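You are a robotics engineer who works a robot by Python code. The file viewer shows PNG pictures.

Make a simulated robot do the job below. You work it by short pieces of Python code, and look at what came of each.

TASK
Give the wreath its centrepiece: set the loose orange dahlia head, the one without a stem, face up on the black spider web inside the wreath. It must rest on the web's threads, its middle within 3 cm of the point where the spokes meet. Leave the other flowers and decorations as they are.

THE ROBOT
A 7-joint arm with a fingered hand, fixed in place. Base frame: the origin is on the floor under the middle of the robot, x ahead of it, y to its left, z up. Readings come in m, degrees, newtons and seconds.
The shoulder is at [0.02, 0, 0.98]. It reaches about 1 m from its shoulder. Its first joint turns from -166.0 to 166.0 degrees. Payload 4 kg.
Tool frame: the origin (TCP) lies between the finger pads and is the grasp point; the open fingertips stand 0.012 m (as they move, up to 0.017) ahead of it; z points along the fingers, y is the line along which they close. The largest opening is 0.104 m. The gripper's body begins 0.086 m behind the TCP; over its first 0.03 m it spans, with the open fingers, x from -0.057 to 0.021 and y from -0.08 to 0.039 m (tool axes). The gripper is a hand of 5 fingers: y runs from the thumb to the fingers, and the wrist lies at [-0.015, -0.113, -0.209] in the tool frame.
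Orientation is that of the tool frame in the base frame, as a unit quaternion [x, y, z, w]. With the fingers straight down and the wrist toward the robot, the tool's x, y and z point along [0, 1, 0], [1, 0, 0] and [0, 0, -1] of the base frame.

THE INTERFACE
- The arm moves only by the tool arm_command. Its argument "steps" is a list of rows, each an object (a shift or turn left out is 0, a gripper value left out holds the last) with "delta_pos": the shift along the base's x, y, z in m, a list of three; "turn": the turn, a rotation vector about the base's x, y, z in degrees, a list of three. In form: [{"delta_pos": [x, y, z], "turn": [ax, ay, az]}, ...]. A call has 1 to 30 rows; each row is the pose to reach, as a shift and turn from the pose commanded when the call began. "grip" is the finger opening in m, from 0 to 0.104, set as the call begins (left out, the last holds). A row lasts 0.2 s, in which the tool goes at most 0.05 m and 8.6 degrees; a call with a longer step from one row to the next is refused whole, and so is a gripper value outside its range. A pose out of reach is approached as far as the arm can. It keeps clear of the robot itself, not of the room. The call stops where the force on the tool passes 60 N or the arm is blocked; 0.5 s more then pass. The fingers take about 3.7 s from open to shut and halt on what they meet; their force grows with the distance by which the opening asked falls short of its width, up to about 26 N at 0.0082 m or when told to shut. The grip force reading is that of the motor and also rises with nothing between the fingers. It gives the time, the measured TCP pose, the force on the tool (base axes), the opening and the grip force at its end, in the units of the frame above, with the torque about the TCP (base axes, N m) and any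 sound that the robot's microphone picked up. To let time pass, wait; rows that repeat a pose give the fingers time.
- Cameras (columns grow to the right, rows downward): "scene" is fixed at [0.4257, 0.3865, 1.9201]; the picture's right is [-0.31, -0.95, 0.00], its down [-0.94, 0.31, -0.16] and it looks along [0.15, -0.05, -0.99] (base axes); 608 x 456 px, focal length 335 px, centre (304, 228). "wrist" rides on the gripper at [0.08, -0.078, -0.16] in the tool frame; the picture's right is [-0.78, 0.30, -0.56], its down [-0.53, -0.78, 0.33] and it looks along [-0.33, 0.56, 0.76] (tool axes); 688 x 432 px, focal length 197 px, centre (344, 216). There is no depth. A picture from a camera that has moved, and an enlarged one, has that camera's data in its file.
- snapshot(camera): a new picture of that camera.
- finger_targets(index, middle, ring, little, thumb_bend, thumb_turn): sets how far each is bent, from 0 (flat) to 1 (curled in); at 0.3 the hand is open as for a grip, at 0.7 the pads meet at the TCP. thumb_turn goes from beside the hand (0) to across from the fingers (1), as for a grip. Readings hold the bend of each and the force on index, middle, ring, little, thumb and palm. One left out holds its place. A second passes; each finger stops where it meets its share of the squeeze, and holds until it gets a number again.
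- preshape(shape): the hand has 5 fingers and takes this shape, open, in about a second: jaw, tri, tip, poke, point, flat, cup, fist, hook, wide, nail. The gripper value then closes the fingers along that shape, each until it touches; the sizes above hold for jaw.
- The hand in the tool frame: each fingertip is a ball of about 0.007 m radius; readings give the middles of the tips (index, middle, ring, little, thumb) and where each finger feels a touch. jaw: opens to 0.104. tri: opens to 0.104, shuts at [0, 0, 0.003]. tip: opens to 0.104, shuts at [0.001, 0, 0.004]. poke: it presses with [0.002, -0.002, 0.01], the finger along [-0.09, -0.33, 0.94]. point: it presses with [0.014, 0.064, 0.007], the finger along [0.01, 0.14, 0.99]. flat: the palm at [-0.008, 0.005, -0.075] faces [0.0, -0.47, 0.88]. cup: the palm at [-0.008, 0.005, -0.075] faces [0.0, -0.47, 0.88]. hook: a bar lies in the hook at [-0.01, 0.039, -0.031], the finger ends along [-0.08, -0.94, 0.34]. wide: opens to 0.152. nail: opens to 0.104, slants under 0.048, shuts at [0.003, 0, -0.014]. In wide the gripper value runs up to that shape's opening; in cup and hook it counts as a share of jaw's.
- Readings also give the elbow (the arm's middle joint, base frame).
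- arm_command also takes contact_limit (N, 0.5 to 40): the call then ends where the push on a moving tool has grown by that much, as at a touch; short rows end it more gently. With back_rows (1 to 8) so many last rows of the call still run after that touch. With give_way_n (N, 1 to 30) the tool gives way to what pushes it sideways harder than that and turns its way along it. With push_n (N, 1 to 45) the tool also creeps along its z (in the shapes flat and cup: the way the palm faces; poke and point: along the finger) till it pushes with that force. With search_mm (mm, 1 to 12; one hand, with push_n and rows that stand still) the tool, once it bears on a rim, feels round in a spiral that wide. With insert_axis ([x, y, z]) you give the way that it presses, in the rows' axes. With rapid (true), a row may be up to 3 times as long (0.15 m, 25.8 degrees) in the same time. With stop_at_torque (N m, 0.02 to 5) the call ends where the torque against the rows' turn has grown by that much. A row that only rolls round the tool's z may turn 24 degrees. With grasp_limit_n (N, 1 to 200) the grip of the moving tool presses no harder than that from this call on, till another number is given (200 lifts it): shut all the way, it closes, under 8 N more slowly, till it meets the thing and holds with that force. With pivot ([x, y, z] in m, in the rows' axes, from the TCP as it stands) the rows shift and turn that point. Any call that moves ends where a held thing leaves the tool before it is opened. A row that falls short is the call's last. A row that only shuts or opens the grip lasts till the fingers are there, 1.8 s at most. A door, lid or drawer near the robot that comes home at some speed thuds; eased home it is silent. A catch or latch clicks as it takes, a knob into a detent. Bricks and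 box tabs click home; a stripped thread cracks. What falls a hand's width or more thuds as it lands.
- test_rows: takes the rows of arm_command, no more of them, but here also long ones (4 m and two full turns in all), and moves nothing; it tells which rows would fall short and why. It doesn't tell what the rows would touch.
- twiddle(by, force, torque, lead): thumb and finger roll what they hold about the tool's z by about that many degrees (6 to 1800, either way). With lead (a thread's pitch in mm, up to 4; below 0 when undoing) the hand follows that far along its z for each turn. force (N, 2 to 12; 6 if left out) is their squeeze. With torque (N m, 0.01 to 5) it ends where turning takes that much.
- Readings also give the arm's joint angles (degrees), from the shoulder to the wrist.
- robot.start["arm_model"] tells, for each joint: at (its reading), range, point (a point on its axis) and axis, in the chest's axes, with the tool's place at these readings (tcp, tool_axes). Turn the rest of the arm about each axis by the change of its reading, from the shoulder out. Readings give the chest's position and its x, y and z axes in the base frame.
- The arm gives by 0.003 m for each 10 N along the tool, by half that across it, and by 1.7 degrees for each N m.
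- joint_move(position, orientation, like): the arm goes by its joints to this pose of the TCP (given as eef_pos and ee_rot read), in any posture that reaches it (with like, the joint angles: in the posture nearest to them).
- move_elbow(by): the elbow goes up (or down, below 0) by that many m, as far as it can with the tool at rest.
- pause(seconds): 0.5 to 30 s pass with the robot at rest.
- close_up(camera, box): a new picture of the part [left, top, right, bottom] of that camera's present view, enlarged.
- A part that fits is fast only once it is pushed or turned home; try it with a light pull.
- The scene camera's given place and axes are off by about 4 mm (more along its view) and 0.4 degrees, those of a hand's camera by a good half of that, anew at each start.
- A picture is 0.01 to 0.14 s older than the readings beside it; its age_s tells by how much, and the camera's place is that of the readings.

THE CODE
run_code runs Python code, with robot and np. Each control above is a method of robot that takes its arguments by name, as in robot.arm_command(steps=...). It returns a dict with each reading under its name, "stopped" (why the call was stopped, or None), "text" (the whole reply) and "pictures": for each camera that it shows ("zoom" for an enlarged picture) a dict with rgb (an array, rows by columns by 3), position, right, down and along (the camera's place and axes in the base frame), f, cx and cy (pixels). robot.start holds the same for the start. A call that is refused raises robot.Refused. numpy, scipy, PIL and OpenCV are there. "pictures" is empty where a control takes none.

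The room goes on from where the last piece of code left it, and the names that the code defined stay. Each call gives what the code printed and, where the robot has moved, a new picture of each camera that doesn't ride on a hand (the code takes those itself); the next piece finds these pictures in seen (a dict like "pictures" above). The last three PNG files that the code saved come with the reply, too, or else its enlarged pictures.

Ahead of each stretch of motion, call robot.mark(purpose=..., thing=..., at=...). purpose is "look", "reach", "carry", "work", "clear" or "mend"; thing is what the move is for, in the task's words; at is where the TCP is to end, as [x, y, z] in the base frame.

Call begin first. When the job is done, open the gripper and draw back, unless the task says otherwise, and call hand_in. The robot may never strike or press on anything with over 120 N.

Request:
begin()

```text
The code runs in /workdir/runs/start0.
t: 0.0
eef_pos: [0.3843, 0.122, 0.9784]
ee_rot: [0.707, 0.707, 0.0, 0.0]
force: [-0.6, 0.4, -0.4]
ft_torque: [-0.03, -0.02, -0.01]
opening: 0.1038
grasp_force: 0.0
shape: jaw
bend: [0.3, 0.3, 0.3, 0.3, 0.3, 0.97]
finger forces: [0.0, 0.1, 0.0, 0.0, 0.0, 0.0]
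fingertips: [[0.0058, 0.0581, 0.0031], [-0.0107, 0.0588, 0.0038], [-0.0281, 0.0596, -0.0004], [-0.0431, 0.0569, -0.0192], [-0.0001, -0.0593, 0.002]]
joint angles: [-3.9, -11.0, 16.9, 126.2, -18.9, 30.9, 35.0]
elbow: [-0.0534, -0.0076, 1.3523]
chest position: [0.0001, -0.0012, 0.9803]
chest axes: [[1.0, 0.0, 0.0], [0.0, 1.0, 0.0], [0.0, 0.0, 1.0]]
at 0 s; pictures: scene
```

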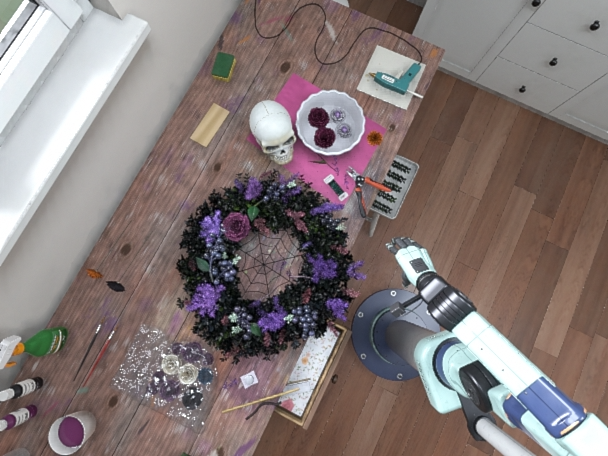

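```python
from PIL import Image
import json
print({k:v for k,v in robot.start.items() if k not in('pictures','text')})
p=robot.start['pictures']['scene']
print({k:v for k,v in p.items() if k!='rgb'})
z1=robot.close_up(camera='scene',box=[340,110,420,170])
z2=robot.close_up(camera='scene',box=[210,220,330,310])
z3=robot.close_up(camera='scene',box=[160,60,460,380])
```

```text
{'stopped': None, 't': 0.0, 'eef_pos': [0.3843, 0.122, 0.9784], 'ee_rot': [0.707, 0.707, 0.0, 0.0], 'force': [-0.6, 0.4, -0.4], 'ft_torque': [-0.03, -0.02, -0.01], 'opening': 0.1038, 'grasp_force': 0.0, 'shape': 'jaw', 'bend': [0.3, 0.3, 0.3, 0.3, 0.3, 0.97], 'finger forces': [0.0, 0.1, 0.0, 0.0, 0.0, 0.0], 'fingertips': [[0.0058, 0.0581, 0.0031], [-0.0107, 0.0588, 0.0038], [-0.0281, 0.0596, -0.0004], [-0.0431, 0.0569, -0.0192], [-0.0001, -0.0593, 0.002]], 'joint angles': [-3.9, -11.0, 16.9, 126.2, -18.9, 30.9, 35.0], 'elbow': [-0.0534, -0.0076, 1.3523], 'chest position': [0.0001, -0.0012, 0.9803], 'chest axes': [[1.0, 0.0, 0.0], [0.0, 1.0, 0.0], [0.0, 0.0, 1.0]], 'arm_model': {'at': [-3.94, -11.03, 16.93, 126.24, -18.94, 30.87, 34.97], 'range': [[-164.0, 164.0], [-84.0, 118.0], [-147.0, 147.0], [2.0, 152.0], [-164.0, 164.0], [-115.0, 115.0], [-172.0, 172.0]], 'point': [[0.02, 0.0, -0.19], [0.02, 0.0, 0.0], [-0.0018, -0.0015, 0.1119], [-0.0526, -0.005, 0.373], [0.0511, 0.0308, 0.3204], [0.2713, 0.1068, 0.2086], [0.3134, 0.1068, 0.1527]], 'axis': [[0.0, 0.0, -1.0], [-0.0686, 0.9976, 0.0], [-0.1909, -0.0131, 0.9815], [-0.3508, 0.9348, -0.0557], [0.8523, 0.2941, -0.4325], [-0.4577, 0.8195, -0.3449], [0.6018, 0.0, -0.7987]], 'slides': [False, False, False, False, False, False, False], 'tcp': [0.3848, 0.1218, -0.0006], 'tool_axes': [[0.0, 1.0, 0.0001], [1.0, 0.0, 0.0], [0.0, 0.0001, -1.0]]}}
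{'position': array([0.4257, 0.3865, 1.9201]), 'right': array([-0.3114, -0.9503,  0.    ]), 'down': array([-0.938 ,  0.3074, -0.1605]), 'along': array([ 0.1525, -0.05  , -0.987 ]), 'f': 334.9, 'cx': 304.0, 'cy': 228.0, 'age_s': 0.059}
at 0 s; pictures: 002_zoom.png, 003_zoom.png, 004_zoom.png
```

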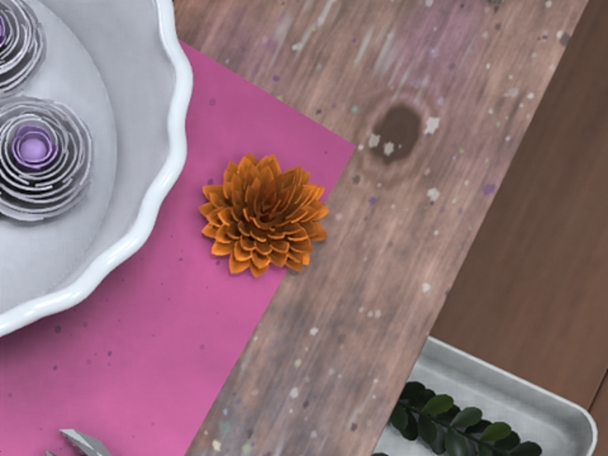

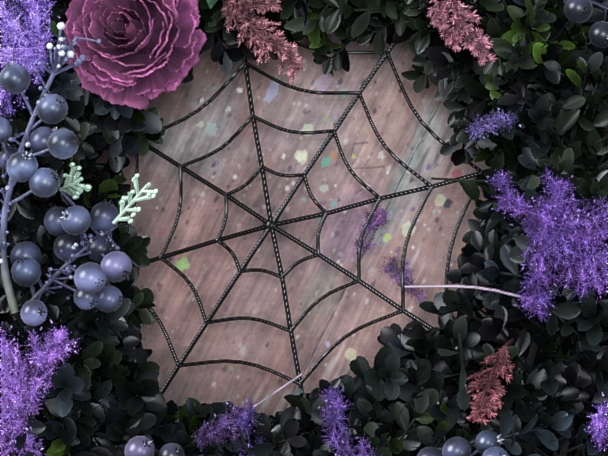

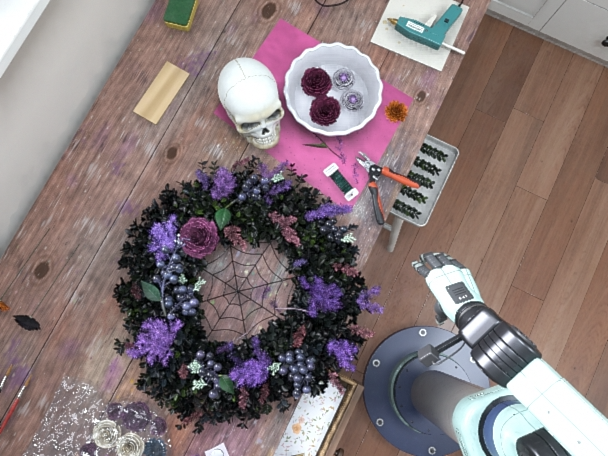

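```python
w0=robot.snapshot(camera='wrist')['pictures']['wrist']
print({k:v for k,v in w0.items() if k!='rgb'})
Image.fromarray(w0['rgb']).resize((1376,864),Image.LANCZOS).save('w0.png')
z4=robot.close_up(camera='scene',box=[70,250,150,310])
Image.fromarray(z4['pictures']['zoom']['rgb']).save('z4.png')
z5=robot.close_up(camera='scene',box=[355,123,395,153])
Image.fromarray(z5['pictures']['zoom']['rgb']).save('z5.png')
for z in (z1,z2,z5): print({k:v for k,v in z['pictures']['zoom'].items() if k!='rgb'})
```

```text
{'position': array([0.306 , 0.2016, 1.1393]), 'right': array([ 0.2947, -0.7763,  0.5573]), 'down': array([-0.7767, -0.5343, -0.3335]), 'along': array([ 0.5566, -0.3347, -0.7605]), 'f': 196.8, 'cx': 344.0, 'cy': 216.0, 'age_s': 0.037}
{'position': array([0.4257, 0.3865, 1.9201]), 'right': array([-0.3114, -0.9503,  0.    ]), 'down': array([-0.938 ,  0.3074, -0.1605]), 'along': array([ 0.1525, -0.05  , -0.987 ]), 'f': 2545.3, 'cx': -273.6, 'cy': 896.8, 'age_s': 0.059}
{'position': array([0.4257, 0.3865, 1.9201]), 'right': array([-0.3114, -0.9503,  0.    ]), 'down': array([-0.938 ,  0.3074, -0.1605]), 'along': array([ 0.1525, -0.05  , -0.987 ]), 'f': 1696.9, 'cx': 476.3, 'cy': 40.5, 'age_s': 0.059}
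{'position': array([0.4257, 0.3865, 1.9201]), 'right': array([-0.3114, -0.9503,  0.    ]), 'down': array([-0.938 ,  0.3074, -0.1605]), 'along': array([ 0.1525, -0.05  , -0.987 ]), 'f': 5090.6, 'cx': -775.2, 'cy': 1596.0, 'age_s': 0.059}
at 0 s; pictures: w0.png, z4.png, z5.png
```

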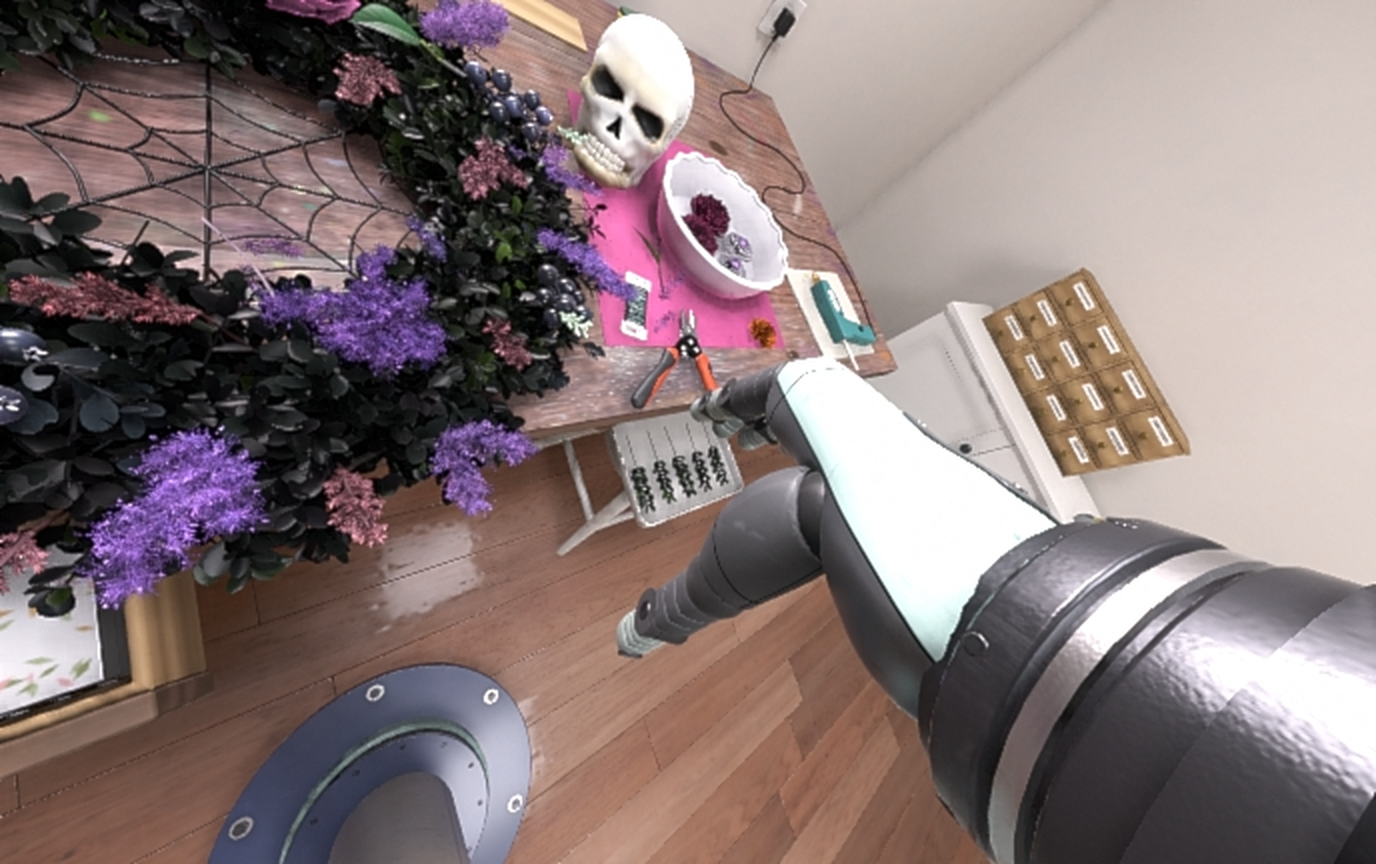

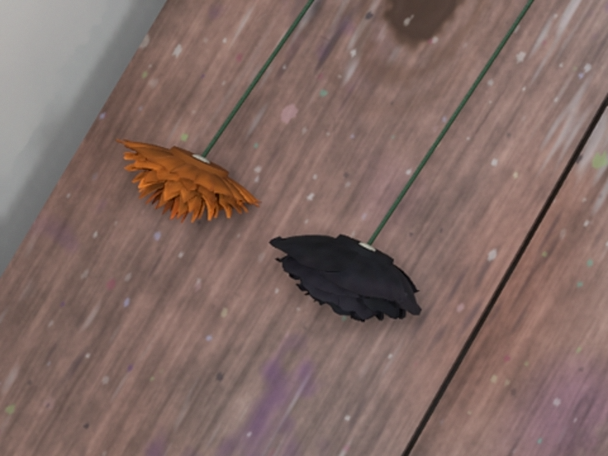

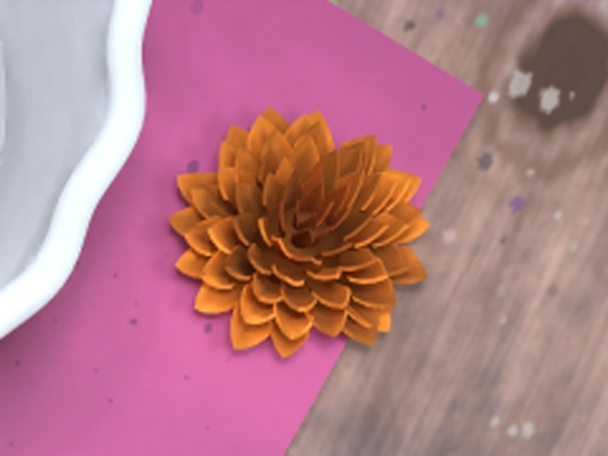

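```python
def Z(cam,box,name=None):
    p=robot.close_up(camera=cam,box=box)['pictures']['zoom']
    if name: Image.fromarray(p['rgb']).save(name)
    return p
wa=Z('wrist',[345,140,425,190],'wa.png')
wb=Z('wrist',[40,40,200,140],'wb.png')
wc=Z('wrist',[290,70,450,210],'wc.png')
print(wa['rgb'].shape,wb['rgb'].shape,wc['rgb'].shape)
```

```text
(432, 688, 3) (432, 688, 3) (432, 688, 3)
at 0 s; pictures: wa.png, wb.png, wc.png
```

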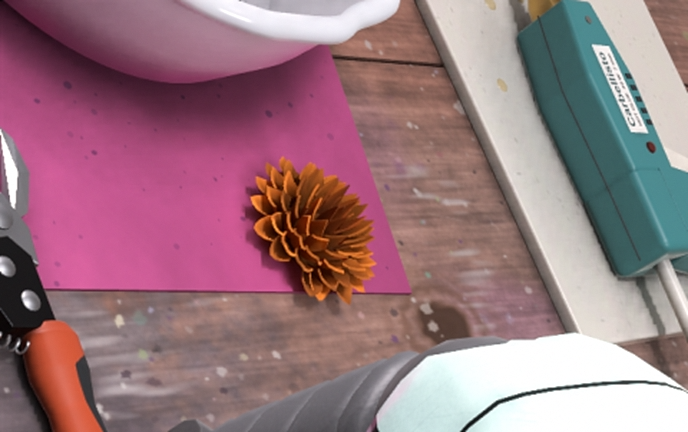

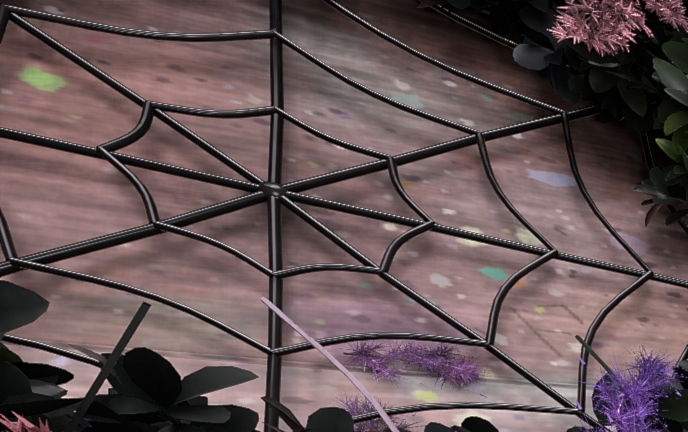

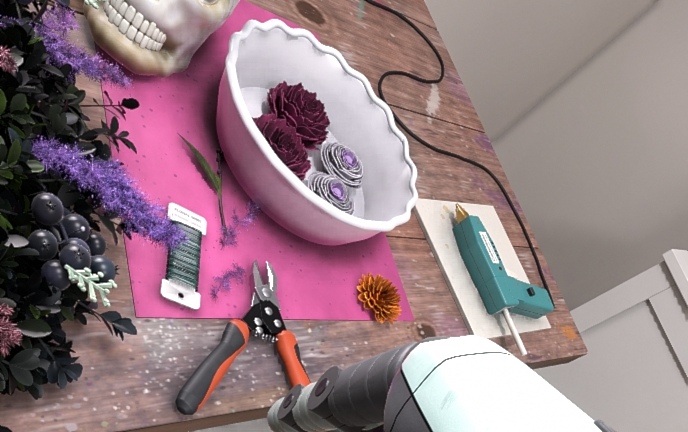

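```python
def ray(p,u,v):
    d=np.array(p['along'])+np.array(p['right'])*(u-p['cx'])/p['f']+np.array(p['down'])*(v-p['cy'])/p['f']
    return np.array(p['position']),d/np.linalg.norm(d)
def tri(*obs):
    A=np.zeros((3,3));b=np.zeros(3);rs=[ray(*o) for o in obs]
    for o,d in rs:
        M=np.eye(3)-np.outer(d,d);A+=M;b+=M@o
    x=np.linalg.solve(A,b)
    return x.round(4),[round(float(np.linalg.norm(np.cross(x-o,d))),4) for o,d in rs]
def onz(p,u,v,z):
    o,d=ray(p,u,v);return (o+d*(z-o[2])/d[2]).round(4)
def proj(p,X):
    r=np.array(X)-p['position'];zz=r@p['along']
    return np.array([p['cx']+p['f']*(r@p['right'])/zz,p['cy']+p['f']*(r@p['down'])/zz])
s1=z1['pictures']['zoom'];s2=z2['pictures']['zoom'];s3=z3['pictures']['zoom'];s5=z5['pictures']['zoom'];s4=z4['pictures']['zoom']
print('mat corner',tri((s5,484,96),(wa,410,294)))
print('speck',tri((s5,520,83),(wa,426,308)))
print('speck2',tri((s5,549,99),(wa,433,326)))
print('flower centre',tri((s5,303,232),(wa,311,232)))
print('hub',tri((s2,271,224),(wb,273,189)))
print('green speck',tri((s2,182,263),(wb,42,79)))
print('teal speck',tri((s2,326,162),(wb,492,273)))
for a,b in [((254,118),(478,133)),((263,169),(390,158)),((304,175),(431,223)),((333,131),(554,251)),((326,213),(383,270)),((379,198),(489,343)),((318,254),(275,273)),((359,280),(274,351)),((226,195),(277,110)),((183,165),(276,35)),((281,276),(157,224)),((241,271),(101,150)),((221,240),(149,104))]:
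    print(tri((s2,*a),(wb,*b)))
```

```text
mat corner (array([ 0.8619, -0.0834,  0.7534]), [0.0034, 0.0034])
speck (array([ 0.8624, -0.0931,  0.7531]), [0.0035, 0.0035])
speck2 (array([ 0.8562, -0.0985,  0.7531]), [0.0037, 0.0037])
flower centre (array([ 0.8407, -0.0264,  0.7596]), [0.0027, 0.0027])
hub (array([0.5271, 0.4998, 0.7656]), [0.0007, 0.0007])
green speck (array([0.5218, 0.5664, 0.7531]), [0.0007, 0.0007])
teal speck (array([0.5573, 0.4526, 0.7526]), [0.0006, 0.0006])
(array([0.6002, 0.4889, 0.7682]), [0.0003, 0.0003])
(array([0.5651, 0.4932, 0.7679]), [0.0003, 0.0003])
(array([0.5522, 0.4685, 0.7661]), [0.0003, 0.0003])
(array([0.5749, 0.4407, 0.7653]), [0.0002, 0.0002])
(array([0.5229, 0.462 , 0.7657]), [0.0003, 0.0003])
(array([0.5215, 0.4248, 0.7647]), [0.0004, 0.0004])
(array([0.4981, 0.4753, 0.7664]), [0.0005, 0.0005])
(array([0.4727, 0.4544, 0.7664]), [0.0007, 0.0007])
(array([0.5558, 0.5227, 0.7663]), [0.0001, 0.0001])
(array([0.5838, 0.5448, 0.7675]), [0.0007, 0.0007])
(array([0.4916, 0.5037, 0.7651]), [0.0008, 0.0008])
(array([0.5031, 0.5281, 0.7672]), [0.0007, 0.0007])
(array([0.527 , 0.5347, 0.7692]), [0.0008, 0.0008])
at 0 s; pictures: none, as the robot has not moved
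```

```python
sb=Z('scene',[285,80,405,170],'sb.png')
wd=Z('wrist',[315,65,415,165],'wd.png')
we=Z('wrist',[60,80,260,205],'we.png')
print(wd['rgb'].shape,{k:v for k,v in wd.items() if k in('f','cx','cy')})
print('stem end',tri((s2,405,286),(wb,263,298)))
```

```text
(432, 688, 3) {'f': 850.4, 'cx': 253.3, 'cy': 652.3}
stem end (array([0.4571, 0.4242, 0.8297]), [0.001, 0.001])
at 0 s; pictures: sb.png, wd.png, we.png
```

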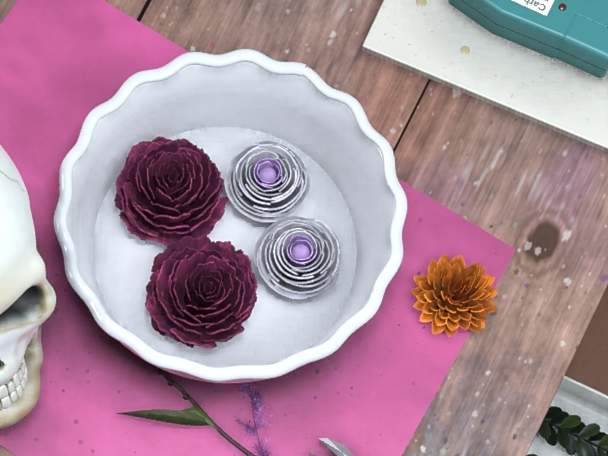

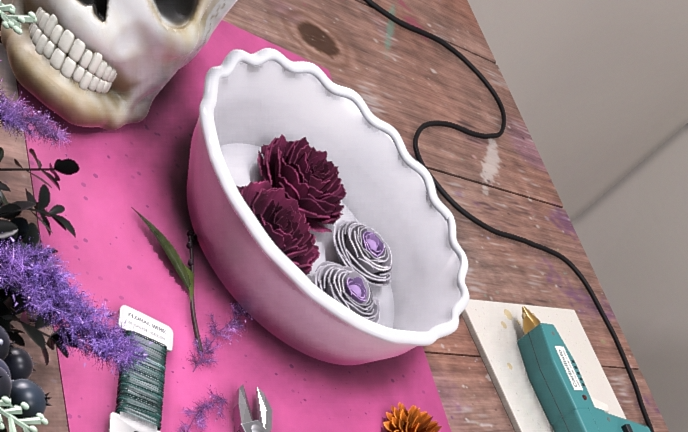

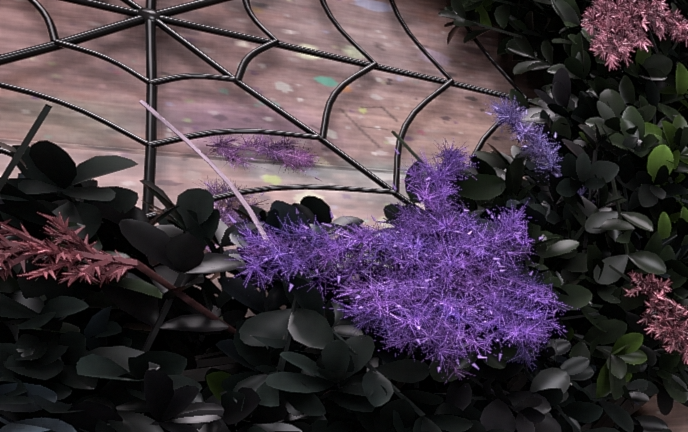

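```python
from scipy.optimize import least_squares
from scipy.spatial.transform import Rotation as R
rs=[(56,225),(62,165),(88,113),(135,75),(190,53),(248,50),(305,65),(355,100),(390,150),(406,205),(400,262),(375,315),(330,355),(280,375),(220,380),(160,365),(110,332),(72,285)]
rw=[(201,110),(210,70),(237,49),(272,49),(315,66),(357,92),(398,130),(430,175),(454,220),(467,262),(468,300),(455,330),(415,346),(370,338),(320,310),(270,265),(230,205),(210,160)]
def res(x):
    return [np.linalg.norm(onz(p,u,v,x[2])[:2]-x[:2])-x[3] for p,l in((sb,rs),(wd,rw)) for u,v in l]
def onz(p,u,v,z):
    o,d=ray(p,u,v);return (o+d*(z-o[2])/d[2])
r=least_squares(res,[0.9,0.12,0.82,0.11]);print(r.x,np.abs(r.fun).max())
# wreath things
w2=dict(w0);w2['f']*=2;w2['cx']*=2;w2['cy']*=2
print('purple near',tri((s3,322,297),(w2,375,322)))
print('purple near2',tri((s3,342,353),(w2,185,490)))
print('pink',tri((s3,285,228),(w2,490,168)))
print('pink2',tri((s3,235,238),(w2,365,78)))
print('purple far',tri((s3,222,183),(w2,465,22)))
print('red',tri((s3,295,332),(w2,100,298)))
# flower outline
tips=[(270,108),(318,112),(375,135),(420,180),(429,224),(426,279),(389,330),(374,345),(284,357),(235,349),(195,310),(176,264),(170,219),(178,177),(232,127)]
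for z in(0.758,0.765,0.772):
    P=np.array([onz(s5,u,v,z) for u,v in tips])
    r=least_squares(lambda x:np.linalg.norm(P[:,:2]-x[:2],axis=1)-x[2],[0.84,-0.02,0.03]);print(z,r.x)
e=np.array(robot.start['eef_pos'])
def T(p,yaw):return dict(delta_pos=list(map(float,np.array(p)-e)),turn=[0,0,yaw])
print(robot.test_rows(steps=[T([0.84,-0.026,0.87],-20),T([0.84,-0.026,0.765],-20),T([0.84,-0.026,0.90],-20),T([0.527,0.5,0.92],20),T([0.527,0.5,0.78],20)])['text'])
```

```text
[0.9238923  0.12215108 0.82105674 0.12422031] 0.007823799607902165
purple near (array([0.4491, 0.3161, 0.8447]), [0.0, 0.0])
purple near2 (array([0.3191, 0.3136, 0.8444]), [0.0004, 0.0004])
pink (array([0.6228, 0.3451, 0.8595]), [0.0021, 0.0021])
pink2 (array([0.6406, 0.4618, 0.8353]), [0.0013, 0.0013])
purple far (array([0.7654, 0.4533, 0.8607]), [0.0016, 0.0016])
red (array([0.3884, 0.4002, 0.8433]), [0.0069, 0.0069])
0.758 [ 0.84118124 -0.02331165  0.03217631]
0.765 [ 0.83867855 -0.02084311  0.03198249]
0.772 [ 0.83617587 -0.01837458  0.03178867]
every row is in reach
fingertips at the last pose, as now bent (base frame): [[0.58, 0.525, 0.778], [0.587, 0.51, 0.777], [0.593, 0.494, 0.781], [0.596, 0.479, 0.8], [0.472, 0.48, 0.779]]
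at 0 s; pictures: scene
```

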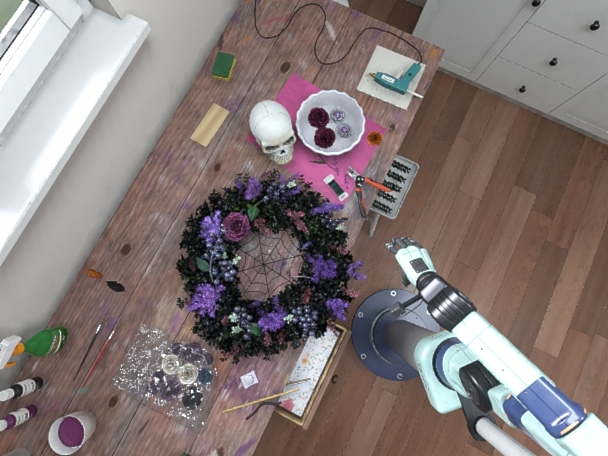

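```python
R0=R.from_quat([0.70710678,0.70710678,0,0])
cmd={'p':np.array(robot.start['eef_pos'],float),'yaw':0.0}
def show(r):
    for k in('stopped','t','eef_pos','ee_rot','force','opening','grasp_force','bend','finger forces','fingertips','joint angles'):print(k,r.get(k))
def go(p,yaw=None,n=None,step=0.045,**kw):
    p=np.array(p,float);yaw=cmd['yaw'] if yaw is None else yaw
    d=p-cmd['p'];dy=yaw-cmd['yaw']
    if n is None:n=max(2,int(np.ceil(max(np.linalg.norm(d)/step,abs(dy)/8)*1.5)))
    t=np.arange(1,n+1)/n;s=3*t**2-2*t**3
    r=robot.arm_command(steps=[dict(delta_pos=(d*k).tolist(),turn=[0,0,float(dy*k)]) for k in s],**kw)
    cmd['p']=p if not r['stopped'] else np.array(r['eef_pos']);cmd['yaw']=yaw
    return r
robot.mark(purpose='reach',thing='loose orange dahlia head',at=[0.839,-0.024,0.835])
r=robot.preshape(shape='tri');show(r)
r=go([0.839,-0.024,0.835],-30,grip=0.092);show(r)
w1=robot.snapshot(camera='wrist')['pictures']['wrist']
Image.fromarray(w1['rgb']).resize((1376,864),Image.LANCZOS).save('w1.png')
u,v=proj(w1,[0.839,-0.024,0.765]);print(u,v)
w1z=Z('wrist',[int(u-64),int(v-40),int(u+64),int(v+40)],'w1z.png')
```

```text
stopped None
t 0.9
eef_pos [0.3842, 0.122, 0.9784]
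ee_rot [0.707, 0.707, 0.0, 0.0]
force [0.2, 0.0, 1.2]
opening 0.1018
grasp_force 0.1
bend [0.31, 0.3, 0.92, 0.92, 0.3, 0.97]
finger forces [0.0, 0.1, 0.0, 0.0, 0.1, 0.0]
fingertips [[0.0094, 0.0578, 0.0031], [-0.0093, 0.0595, 0.0043], [-0.0252, -0.0078, -0.0499], [-0.0374, -0.01, -0.0557], [-0.0001, -0.0593, 0.002]]
joint angles [-3.9, -11.0, 16.9, 126.2, -19.0, 30.9, 35.0]
stopped None
t 4.8
eef_pos [0.8379, -0.0241, 0.8345]
ee_rot [0.865, 0.502, -0.002, -0.001]
force [0.3, 0.3, 0.1]
opening 0.0915
grasp_force 0.1
bend [0.35, 0.35, 0.95, 0.96, 0.35, 0.98]
finger forces [0.1, 0.0, 0.1, 0.0, 0.0, 0.0]
fingertips [[0.0089, 0.0527, 0.0041], [-0.0099, 0.0532, 0.0035], [-0.0254, -0.0075, -0.055], [-0.0368, -0.0092, -0.0613], [0.0001, -0.054, 0.0035]]
joint angles [1.4, 65.4, 8.6, 39.2, -35.2, 47.4, 47.4]
308.42566164449784 262.213125681391
at 5 s; pictures: scene, w1.png, w1z.png
```

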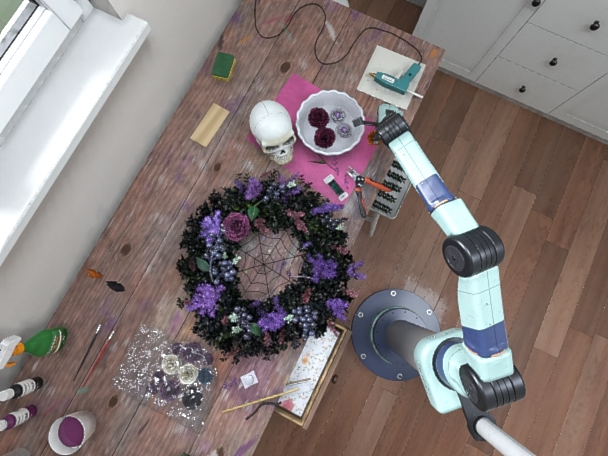

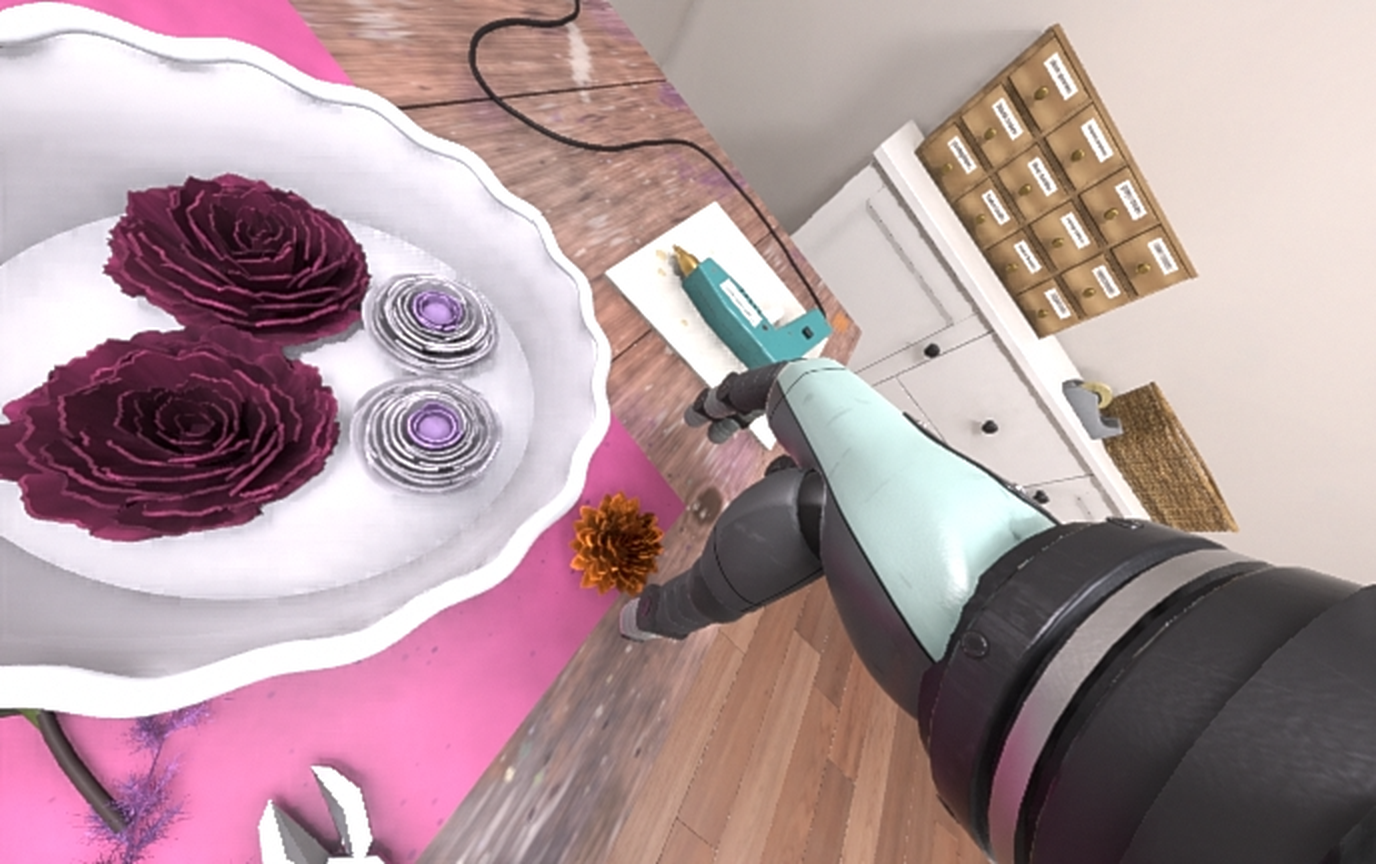

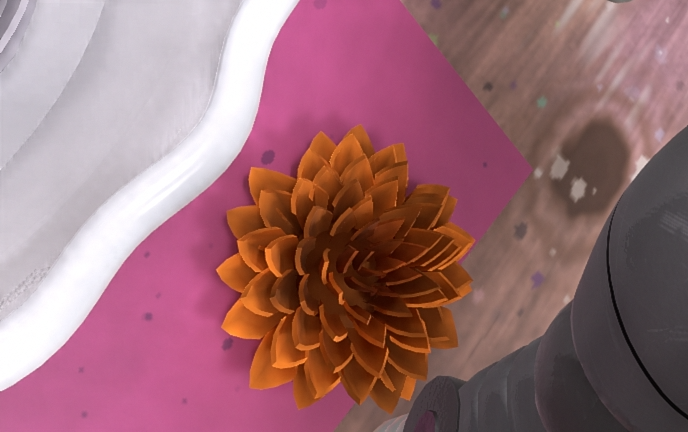

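```python
print('corner',tri((w1z,533,171),(wa,410,294)),tri((w1z,533,171),(s5,484,96)))
print('speck',tri((w1z,560,167),(wa,426,308)),tri((w1z,560,167),(s5,520,83)))
print('speck2',tri((w1z,578,188),(wa,433,326)))
print('green',tri((w1z,542,101),(wa,428,275)),tri((w1z,542,101),(s5,481,20)))
for z in (0.748,0.752,0.756):
  print(z)
  for a,b in [((533,171),(484,96)),((268,157),(193,166)),((227,343),(208,328)),((537,279),(517,204)),((148,317),(133,322))]:
    print(onz(w1z,*a,z).round(4),(onz(w1z,*a,z)-onz(s5,*b,z)).round(4))
tw=[(360,125),(403,143),(449,186),(475,240),(472,283),(457,346),(391,414),(360,405),(299,409),(251,388),(221,329),(217,270),(227,211),(251,167),(320,130)]
for z in(0.755,0.76,0.765,0.772):
    P=np.array([onz(w1z,u,v,z) for u,v in tw])
    r=least_squares(lambda x:np.linalg.norm(P[:,:2]-x[:2],axis=1)-x[2],[0.84,-0.02,0.03]);print(z,r.x)
# top-down rectified views
import cv2
def rect(p,c,z,h=0.06,n=480):
    g=np.linspace(-h,h,n);X=np.stack([c[0]-g[:,None]+0*g[None,:],c[1]-g[None,:]+0*g[:,None],np.full((n,n),z)],-1)
    r=X-p['position'];zz=r@p['along']
    return cv2.remap(p['rgb'],(p['cx']+p['f']*(r@p['right'])/zz).astype('f4'),(p['cy']+p['f']*(r@p['down'])/zz).astype('f4'),cv2.INTER_CUBIC)
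Image.fromarray(np.hstack([rect(p,[0.833,-0.027],0.762) for p in(s5,w1z,wa)])).save('rect.png')
```

```text
corner (array([ 0.8485, -0.08  ,  0.7627]), [0.0002, 0.0002]) (array([ 0.8465, -0.0634,  0.7895]), [0.0029, 0.0029])
speck (array([ 0.8495, -0.0898,  0.7619]), [0.0003, 0.0003]) (array([ 0.848 , -0.0741,  0.786 ]), [0.003, 0.003])
speck2 (array([ 0.8436, -0.0952,  0.7617]), [0.0004, 0.0004])
green (array([ 0.868 , -0.0871,  0.7615]), [0.0005, 0.0005]) (array([ 0.8649, -0.0706,  0.7868]), [0.0034, 0.0034])
0.748
[ 0.8509 -0.09    0.748 ] [-0.0137 -0.008   0.    ]
[ 0.8566 -0.0124  0.748 ] [-0.0131 -0.0043  0.    ]
[ 8.148e-01 -8.000e-04  7.480e-01] [-0.0143 -0.0035  0.    ]
[ 0.8215 -0.0869  0.748 ] [-0.0142 -0.007  -0.    ]
[0.8222 0.0164 0.748 ] [-0.0141 -0.0031  0.    ]
0.752
[ 0.8502 -0.0872  0.752 ] [-0.0128 -0.0068  0.    ]
[ 0.8558 -0.0109  0.752 ] [-0.0123 -0.0041  0.    ]
[8.148e-01 5.000e-04 7.520e-01] [-0.013  -0.0035  0.    ]
[ 0.8213 -0.0842  0.752 ] [-0.013  -0.0059  0.    ]
[0.822  0.0175 0.752 ] [-0.0129 -0.0033  0.    ]
0.756
[ 0.8496 -0.0844  0.756 ] [-0.012  -0.0056  0.    ]
[ 0.8551 -0.0093  0.756 ] [-0.0115 -0.0039  0.    ]
[0.8147 0.0019 0.756 ] [-0.0117 -0.0034  0.    ]
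[ 0.8212 -0.0814  0.756 ] [-0.0118 -0.0047  0.    ]
[0.8219 0.0185 0.756 ] [-0.0117 -0.0035  0.    ]
0.755 [ 0.82887518 -0.02959884  0.03377357]
0.76 [ 0.82850033 -0.02725337  0.03307317]
0.765 [ 0.82812548 -0.02490789  0.03237276]
0.772 [ 0.8276007  -0.02162423  0.03139219]
at 5 s; pictures: rect.png
```

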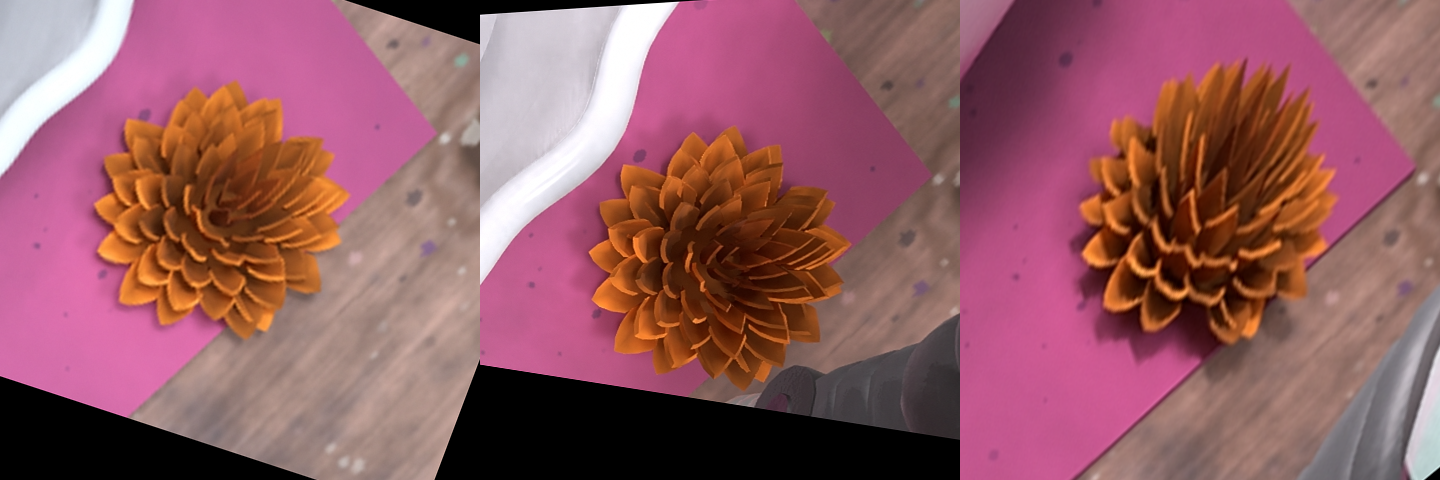

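```python
w1a=Z('wrist',[160,110,288,260],'w1a.png')
w1b=Z('wrist',[290,90,450,190],'w1b.png')
w1c=Z('wrist',[280,180,440,330],'w1c.png')
ee=robot.snapshot(camera='wrist')
print(ee['text'])
```

```text
taken
at 5 s; pictures: w1a.png, w1b.png, w1c.png
```

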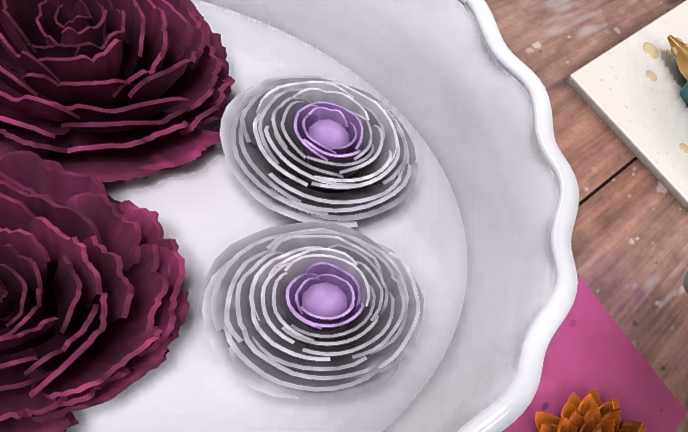

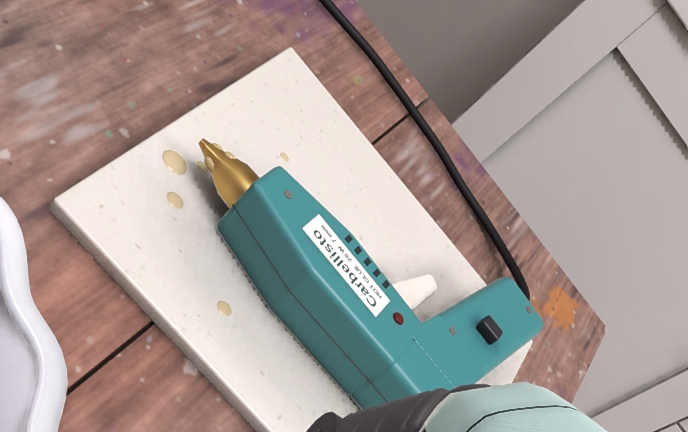

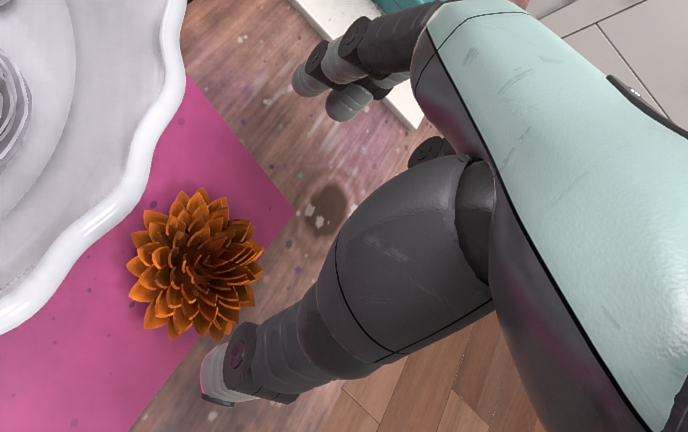

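```python
w12=dict(w1);w12['f']*=2;w12['cx']*=2;w12['cy']*=2
S='s';W='w'
pts={
'corner':([(S,s5,484,96),(W,wa,410,294),(W,w1z,533,171)],1),
'speck':([(S,s5,520,83),(W,wa,426,308),(W,w1z,560,167)],1),
'speck2':([(S,s5,549,99),(W,wa,433,326),(W,w1z,578,188)],1),
'green':([(S,s5,481,20),(W,wa,428,275),(W,w1z,542,101)],1),
'm1':([(S,s5,193,166),(W,w1z,268,157)],1),
'm2':([(S,s5,208,328),(W,w1z,227,343)],1),
'm3':([(S,s5,517,204),(W,w1z,537,279)],1),
'm4':([(S,s5,133,322),(W,w1z,148,317)],1),
'gs':([(S,s2,182,263),(W,wb,42,79)],1),
'ts':([(S,s2,326,162),(W,wb,492,273)],1),
'hub':([(S,s2,271,224),(W,wb,273,189)],0),
'n1':([(S,s2,254,118),(W,wb,478,133)],0),
'n2':([(S,s2,359,280),(W,wb,274,351)],0),
'n3':([(S,s2,183,165),(W,wb,276,35)],0),
'n4':([(S,s2,379,198),(W,wb,489,343)],0),
'stem':([(S,s2,405,286),(W,wb,263,298)],0),
'b1':([(S,sb,267,172),(W,wd,373,243),(W,w1a,328,135)],0),
'b2':([(S,sb,301,248),(W,wd,357,290),(W,w1a,324,301)],0),
'tile':([(S,sb,363,46),(W,wd,467,299),(W,w1b,54,199)],0),
'glue':([(S,sb,465,50),(W,wa,503,85),(W,w1b,224,308)],0),
'leaf':([(S,sb,117,413),(W,wd,133,208)],0),
'plier':([(S,sb,319,438),(W,wd,257,387),(W,w12,313,767)],0),
}
names=list(pts)
def adj(p,c):
    M=np.stack([p['right'],p['down'],p['along']],1)
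    M2=M@R.from_rotvec(c[3:]).as_matrix();q=dict(p)
    q['position']=p['position']+M@c[:3];q['right'],q['down'],q['along']=M2.T
    return q
X0=np.array([tri(*[o[1:] for o in pts[n][0]])[0] for n in names])
def res(x):
    cs,cw,zt=x[:6],x[6:12],x[12];X=x[13:].reshape(-1,3);o=[]
    for n,Xi in zip(names,X):
        for k,p,u,v in pts[n][0]:
            q=adj(p,cs if k==S else cw)
            o+=list((proj(q,Xi)-[u,v])/p['f']/(0.0006 if k==S else 0.0015))
        if pts[n][1]:o.append((Xi[2]-zt)/0.0006)
    o+=list(cs/np.array([.004,.004,.007,.006,.006,.006]))+list(cw/np.array([.002,.002,.003,.0035,.0035,.0035]))
    return np.array(o)
sol=least_squares(res,np.r_[np.zeros(12),0.755,X0.ravel()],x_scale=0.001)
sd=np.sqrt(np.diag(np.linalg.inv(sol.jac.T@sol.jac)))
print(sol.cost,len(sol.fun),np.abs(sol.fun).max());print(sol.x[:13].round(4),sd[:13].round(4))
for n,X,s in zip(names,sol.x[13:].reshape(-1,3),sd[13:].reshape(-1,3)):print(n,X.round(4),s.round(4))
cs,cw=sol.x[:6],sol.x[6:12]
for a,b in [((360,125),(270,108)),((403,143),(318,112)),((449,186),(375,135)),((472,283),(429,224)),((457,346),(426,279)),((391,414),(374,345)),((299,409),(284,357)),((251,388),(235,349)),((221,329),(195,310)),((217,270),(176,264)),((227,211),(170,219)),((251,167),(178,177)),((320,130),(232,127))]:
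    print(tri((adj(w1z,cw),*a),(adj(s5,cs),*b)))
for z in(0.76,0.765,0.772):
  for p,l in((adj(w1z,cw),tw),(adj(s5,cs),tips)):
    P=np.array([onz(p,u,v,z) for u,v in l])
    rr=least_squares(lambda x:np.linalg.norm(P[:,:2]-x[:2],axis=1)-x[2],[0.84,-0.02,0.03]);print(z,rr.x)
Rt=R.from_quat([0.865, 0.502, -0.002, -0.001])
for f in [[0.0089, 0.0527, 0.0041], [-0.0099, 0.0532, 0.0035],[0.0001, -0.054, 0.0035]]:
    X=np.array([0.8379, -0.0241, 0.8345])+Rt.apply(f);print(proj(w1c,X),proj(adj(w1c,cw),X))
```

```text
23.288413863126266 128 3.557453595377546
[-7.000e-04  2.400e-03  5.800e-03 -3.200e-03  6.400e-03  1.900e-03
  1.000e-04 -1.100e-03 -3.000e-04 -2.100e-03 -1.900e-03 -3.500e-03
  7.614e-01] [0.0033 0.0033 0.0036 0.0028 0.003  0.0026 0.0019 0.0017 0.0024 0.0017
 0.0014 0.0023 0.0025]
corner [ 0.8492 -0.0801  0.7615] [0.0016 0.0018 0.0026]
speck [ 0.8499 -0.0894  0.7613] [0.0016 0.0018 0.0026]
speck2 [ 0.844  -0.0947  0.7613] [0.0016 0.0018 0.0026]
green [ 0.8682 -0.0863  0.7612] [0.0016 0.0018 0.0026]
m1 [ 0.8544 -0.007   0.7613] [0.0017 0.0019 0.0026]
m2 [0.8148 0.0038 0.7613] [0.0017 0.0018 0.0026]
m3 [ 0.8212 -0.0778  0.7613] [0.0016 0.0018 0.0026]
m4 [0.8218 0.0202 0.7613] [0.0017 0.0019 0.0026]
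gs [0.5149 0.5591 0.7614] [0.0025 0.003  0.0026]
ts [0.5493 0.4472 0.7617] [0.0023 0.0026 0.0026]
hub [0.5198 0.4933 0.7747] [0.0024 0.0028 0.0028]
n1 [0.5917 0.4824 0.7767] [0.0024 0.0027 0.0028]
n2 [0.4663 0.4485 0.7765] [0.0023 0.0027 0.0029]
n3 [0.5755 0.5378 0.7758] [0.0025 0.0029 0.0027]
n4 [0.5139 0.4193 0.7751] [0.0023 0.0026 0.0029]
stem [0.4512 0.419  0.8384] [0.0022 0.0025 0.0027]
b1 [0.9459 0.0801 0.7933] [0.0021 0.002  0.0029]
b2 [0.8838 0.0771 0.794 ] [0.0019 0.002  0.0028]
tile [ 1.0289 -0.0255  0.7709] [0.0024 0.0021 0.003 ]
glue [ 1.0042 -0.096   0.7687] [0.0021 0.0022 0.003 ]
leaf [0.8208 0.2335 0.7656] [0.0023 0.0022 0.0029]
plier [0.7575 0.1051 0.7692] [0.0018 0.0019 0.0025]
(array([ 0.8607, -0.0283,  0.766 ]), [0.0002, 0.0002])
(array([ 0.8558, -0.0385,  0.7675]), [0.0004, 0.0004])
(array([ 0.8444, -0.0477,  0.7719]), [0.0003, 0.0003])
(array([ 0.8215, -0.0546,  0.7661]), [0.0006, 0.0006])
(array([ 0.8078, -0.0481,  0.7679]), [0.0002, 0.0002])
(array([ 0.7958, -0.03  ,  0.7683]), [0.0001, 0.0001])
(array([ 0.7998, -0.0089,  0.7679]), [0.0001, 0.0001])
(array([0.8054, 0.0014, 0.7679]), [0.0, 0.0])
(array([0.8177, 0.007 , 0.7674]), [0.0001, 0.0001])
(array([0.8295, 0.0079, 0.7686]), [0.0001, 0.0001])
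(array([0.8423, 0.0038, 0.7642]), [0.0001, 0.0001])
(array([ 0.8518, -0.0019,  0.7639]), [0.0, 0.0])
(array([ 0.8601, -0.0191,  0.7632]), [0.0003, 0.0003])
0.76 [ 0.82879548 -0.02707715  0.03313357]
0.76 [ 0.83025131 -0.02603653  0.03195144]
0.765 [ 0.82843577 -0.0247389   0.03243396]
0.765 [ 0.82849355 -0.02424444  0.03181301]
0.772 [ 0.82793217 -0.02146535  0.0314545 ]
0.772 [ 0.82603268 -0.02173551  0.0316192 ]
[300.37029117  82.34998682] [301.13869996  84.09348047]
[337.73731211 106.43911389] [338.3831578  108.20089181]
[217.61465846 374.91390428] [217.51308277 376.45629387]
at 5 s; pictures: none, as the robot has not moved
```

```python
robot.mark(purpose='reach',thing='loose orange dahlia head',at=[0.829,-0.024,0.777])
r=go([0.829,-0.0238,0.777],n=6,grip=0.086,contact_limit=4);show(r)
w3=Z('wrist',[270,185,430,335],'w3.png')
```

```text
stopped None
t 7.5
eef_pos [0.8292, -0.0226, 0.7772]
ee_rot [0.865, 0.502, -0.001, 0.0]
force [-0.6, 0.8, 0.0]
opening 0.0854
grasp_force 0.0
bend [0.37, 0.37, 0.95, 0.96, 0.37, 0.98]
finger forces [0.0, 0.1, 0.0, 0.1, 0.0, 0.1]
fingertips [[0.0094, 0.0497, 0.0039], [-0.0093, 0.0501, 0.0042], [-0.0254, -0.0075, -0.055], [-0.036, -0.0078, -0.061], [0.0002, -0.0512, 0.0028]]
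joint angles [0.5, 67.3, 5.8, 44.4, -36.4, 40.7, 52.1]
at 8 s; pictures: scene, w3.png
```

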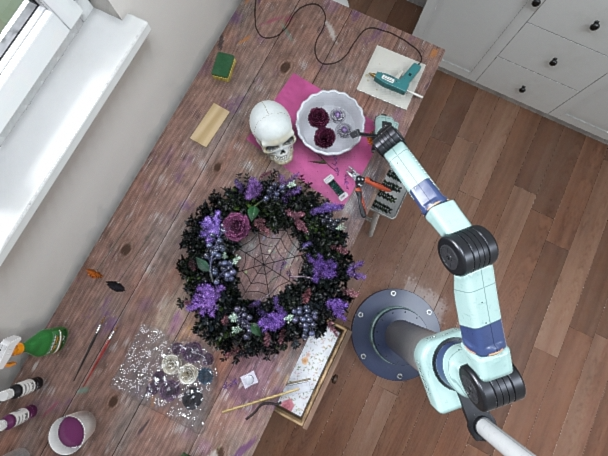

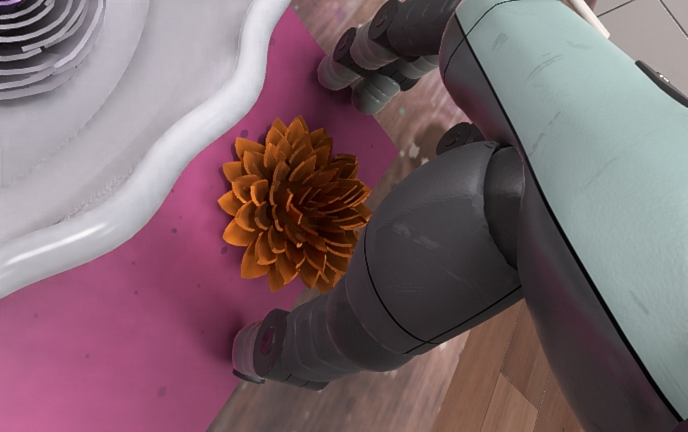

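```python
q=adj(w3,cw)
print(tri((q,398,149),(adj(wa,cw),410,294)),tri((q,398,149),(adj(w1z,cw),533,171)))
t3=[(300,115),(325,129),(356,155),(371,190),(371,214),(323,293),(273,292),(241,277),(223,239),(218,201),(221,165),(237,138),(277,118)]
P=np.array([onz(q,u,v,0.767) for u,v in t3])
rr=least_squares(lambda x:np.linalg.norm(P[:,:2]-x[:2],axis=1)-x[2],[0.84,-0.02,0.03]);print(rr.x)
print(R.from_quat(r['ee_rot']).inv().apply(np.r_[rr.x[:2],0.767]-r['eef_pos']))
```

```text
(array([ 0.8493, -0.0791,  0.7608]), [0.0004, 0.0004]) (array([ 0.8509, -0.0859,  0.7533]), [0.0005, 0.0005])
[ 0.82706026 -0.02258002  0.03208045]
[-0.00102655 -0.00185753  0.01020366]
at 8 s; pictures: none, as the robot has not moved
```

```python
r=robot.arm_command(steps=[dict(delta_pos=[0,0,0])],grip=0.0,grasp_limit_n=4);show(r);print(r['text'])
w4=Z('wrist',[270,185,430,335],'w4.png')
```

```text
stopped None
t 9.8
eef_pos [0.8292, -0.0229, 0.7785]
ee_rot [0.865, 0.502, -0.001, 0.0]
force [0.9, 0.1, 1.7]
opening 0.047
grasp_force 4.2
bend [0.54, 0.54, 0.98, 0.99, 0.51, 1.0]
finger forces [2.7, 1.8, 0.0, 0.0, 2.8, 0.1]
fingertips [[0.0088, 0.0294, 0.0041], [-0.0094, 0.0292, 0.0045], [-0.0253, -0.0064, -0.0594], [-0.0369, -0.0075, -0.0671], [-0.0004, -0.0339, 0.0027]]
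joint angles [0.5, 67.3, 5.8, 44.4, -36.4, 40.8, 52.1]
t: 9.8
eef_pos: [0.8292, -0.0229, 0.7785]
ee_rot: [0.865, 0.502, -0.001, 0.0]
force: [0.9, 0.1, 1.7]
mean force: [-0.1, -0.05, 0.46]
ft_torque: [0.02, -0.04, 0.02]
opening: 0.047
grasp_force: 4.2
shape: tri
bend: [0.54, 0.54, 0.98, 0.99, 0.51, 1.0]
finger forces: [2.7, 1.8, 0.0, 0.0, 2.8, 0.1]
fingertips: [[0.0088, 0.0294, 0.0041], [-0.0094, 0.0292, 0.0045], [-0.0253, -0.0064, -0.0594], [-0.0369, -0.0075, -0.0671], [-0.0004, -0.0339, 0.0027]]
touch: [[0.0068, 0.0241, 0.0058], [-0.0072, 0.0244, 0.0074], -, -, [0.0007, -0.0293, 0.0057]]
joint angles: [0.5, 67.3, 5.8, 44.4, -36.4, 40.8, 52.1]
elbow: [0.3708, -0.0025, 1.1264]
joints allow a turn about the tool's z of: [40.0, -80.0]
chest position: [0.0001, -0.0012, 0.9803]
chest axes: [[1.0, 0.0, 0.0], [0.0, 1.0, 0.0], [0.0, 0.0, 1.0]]
at 10 s; pictures: scene, w4.png
```

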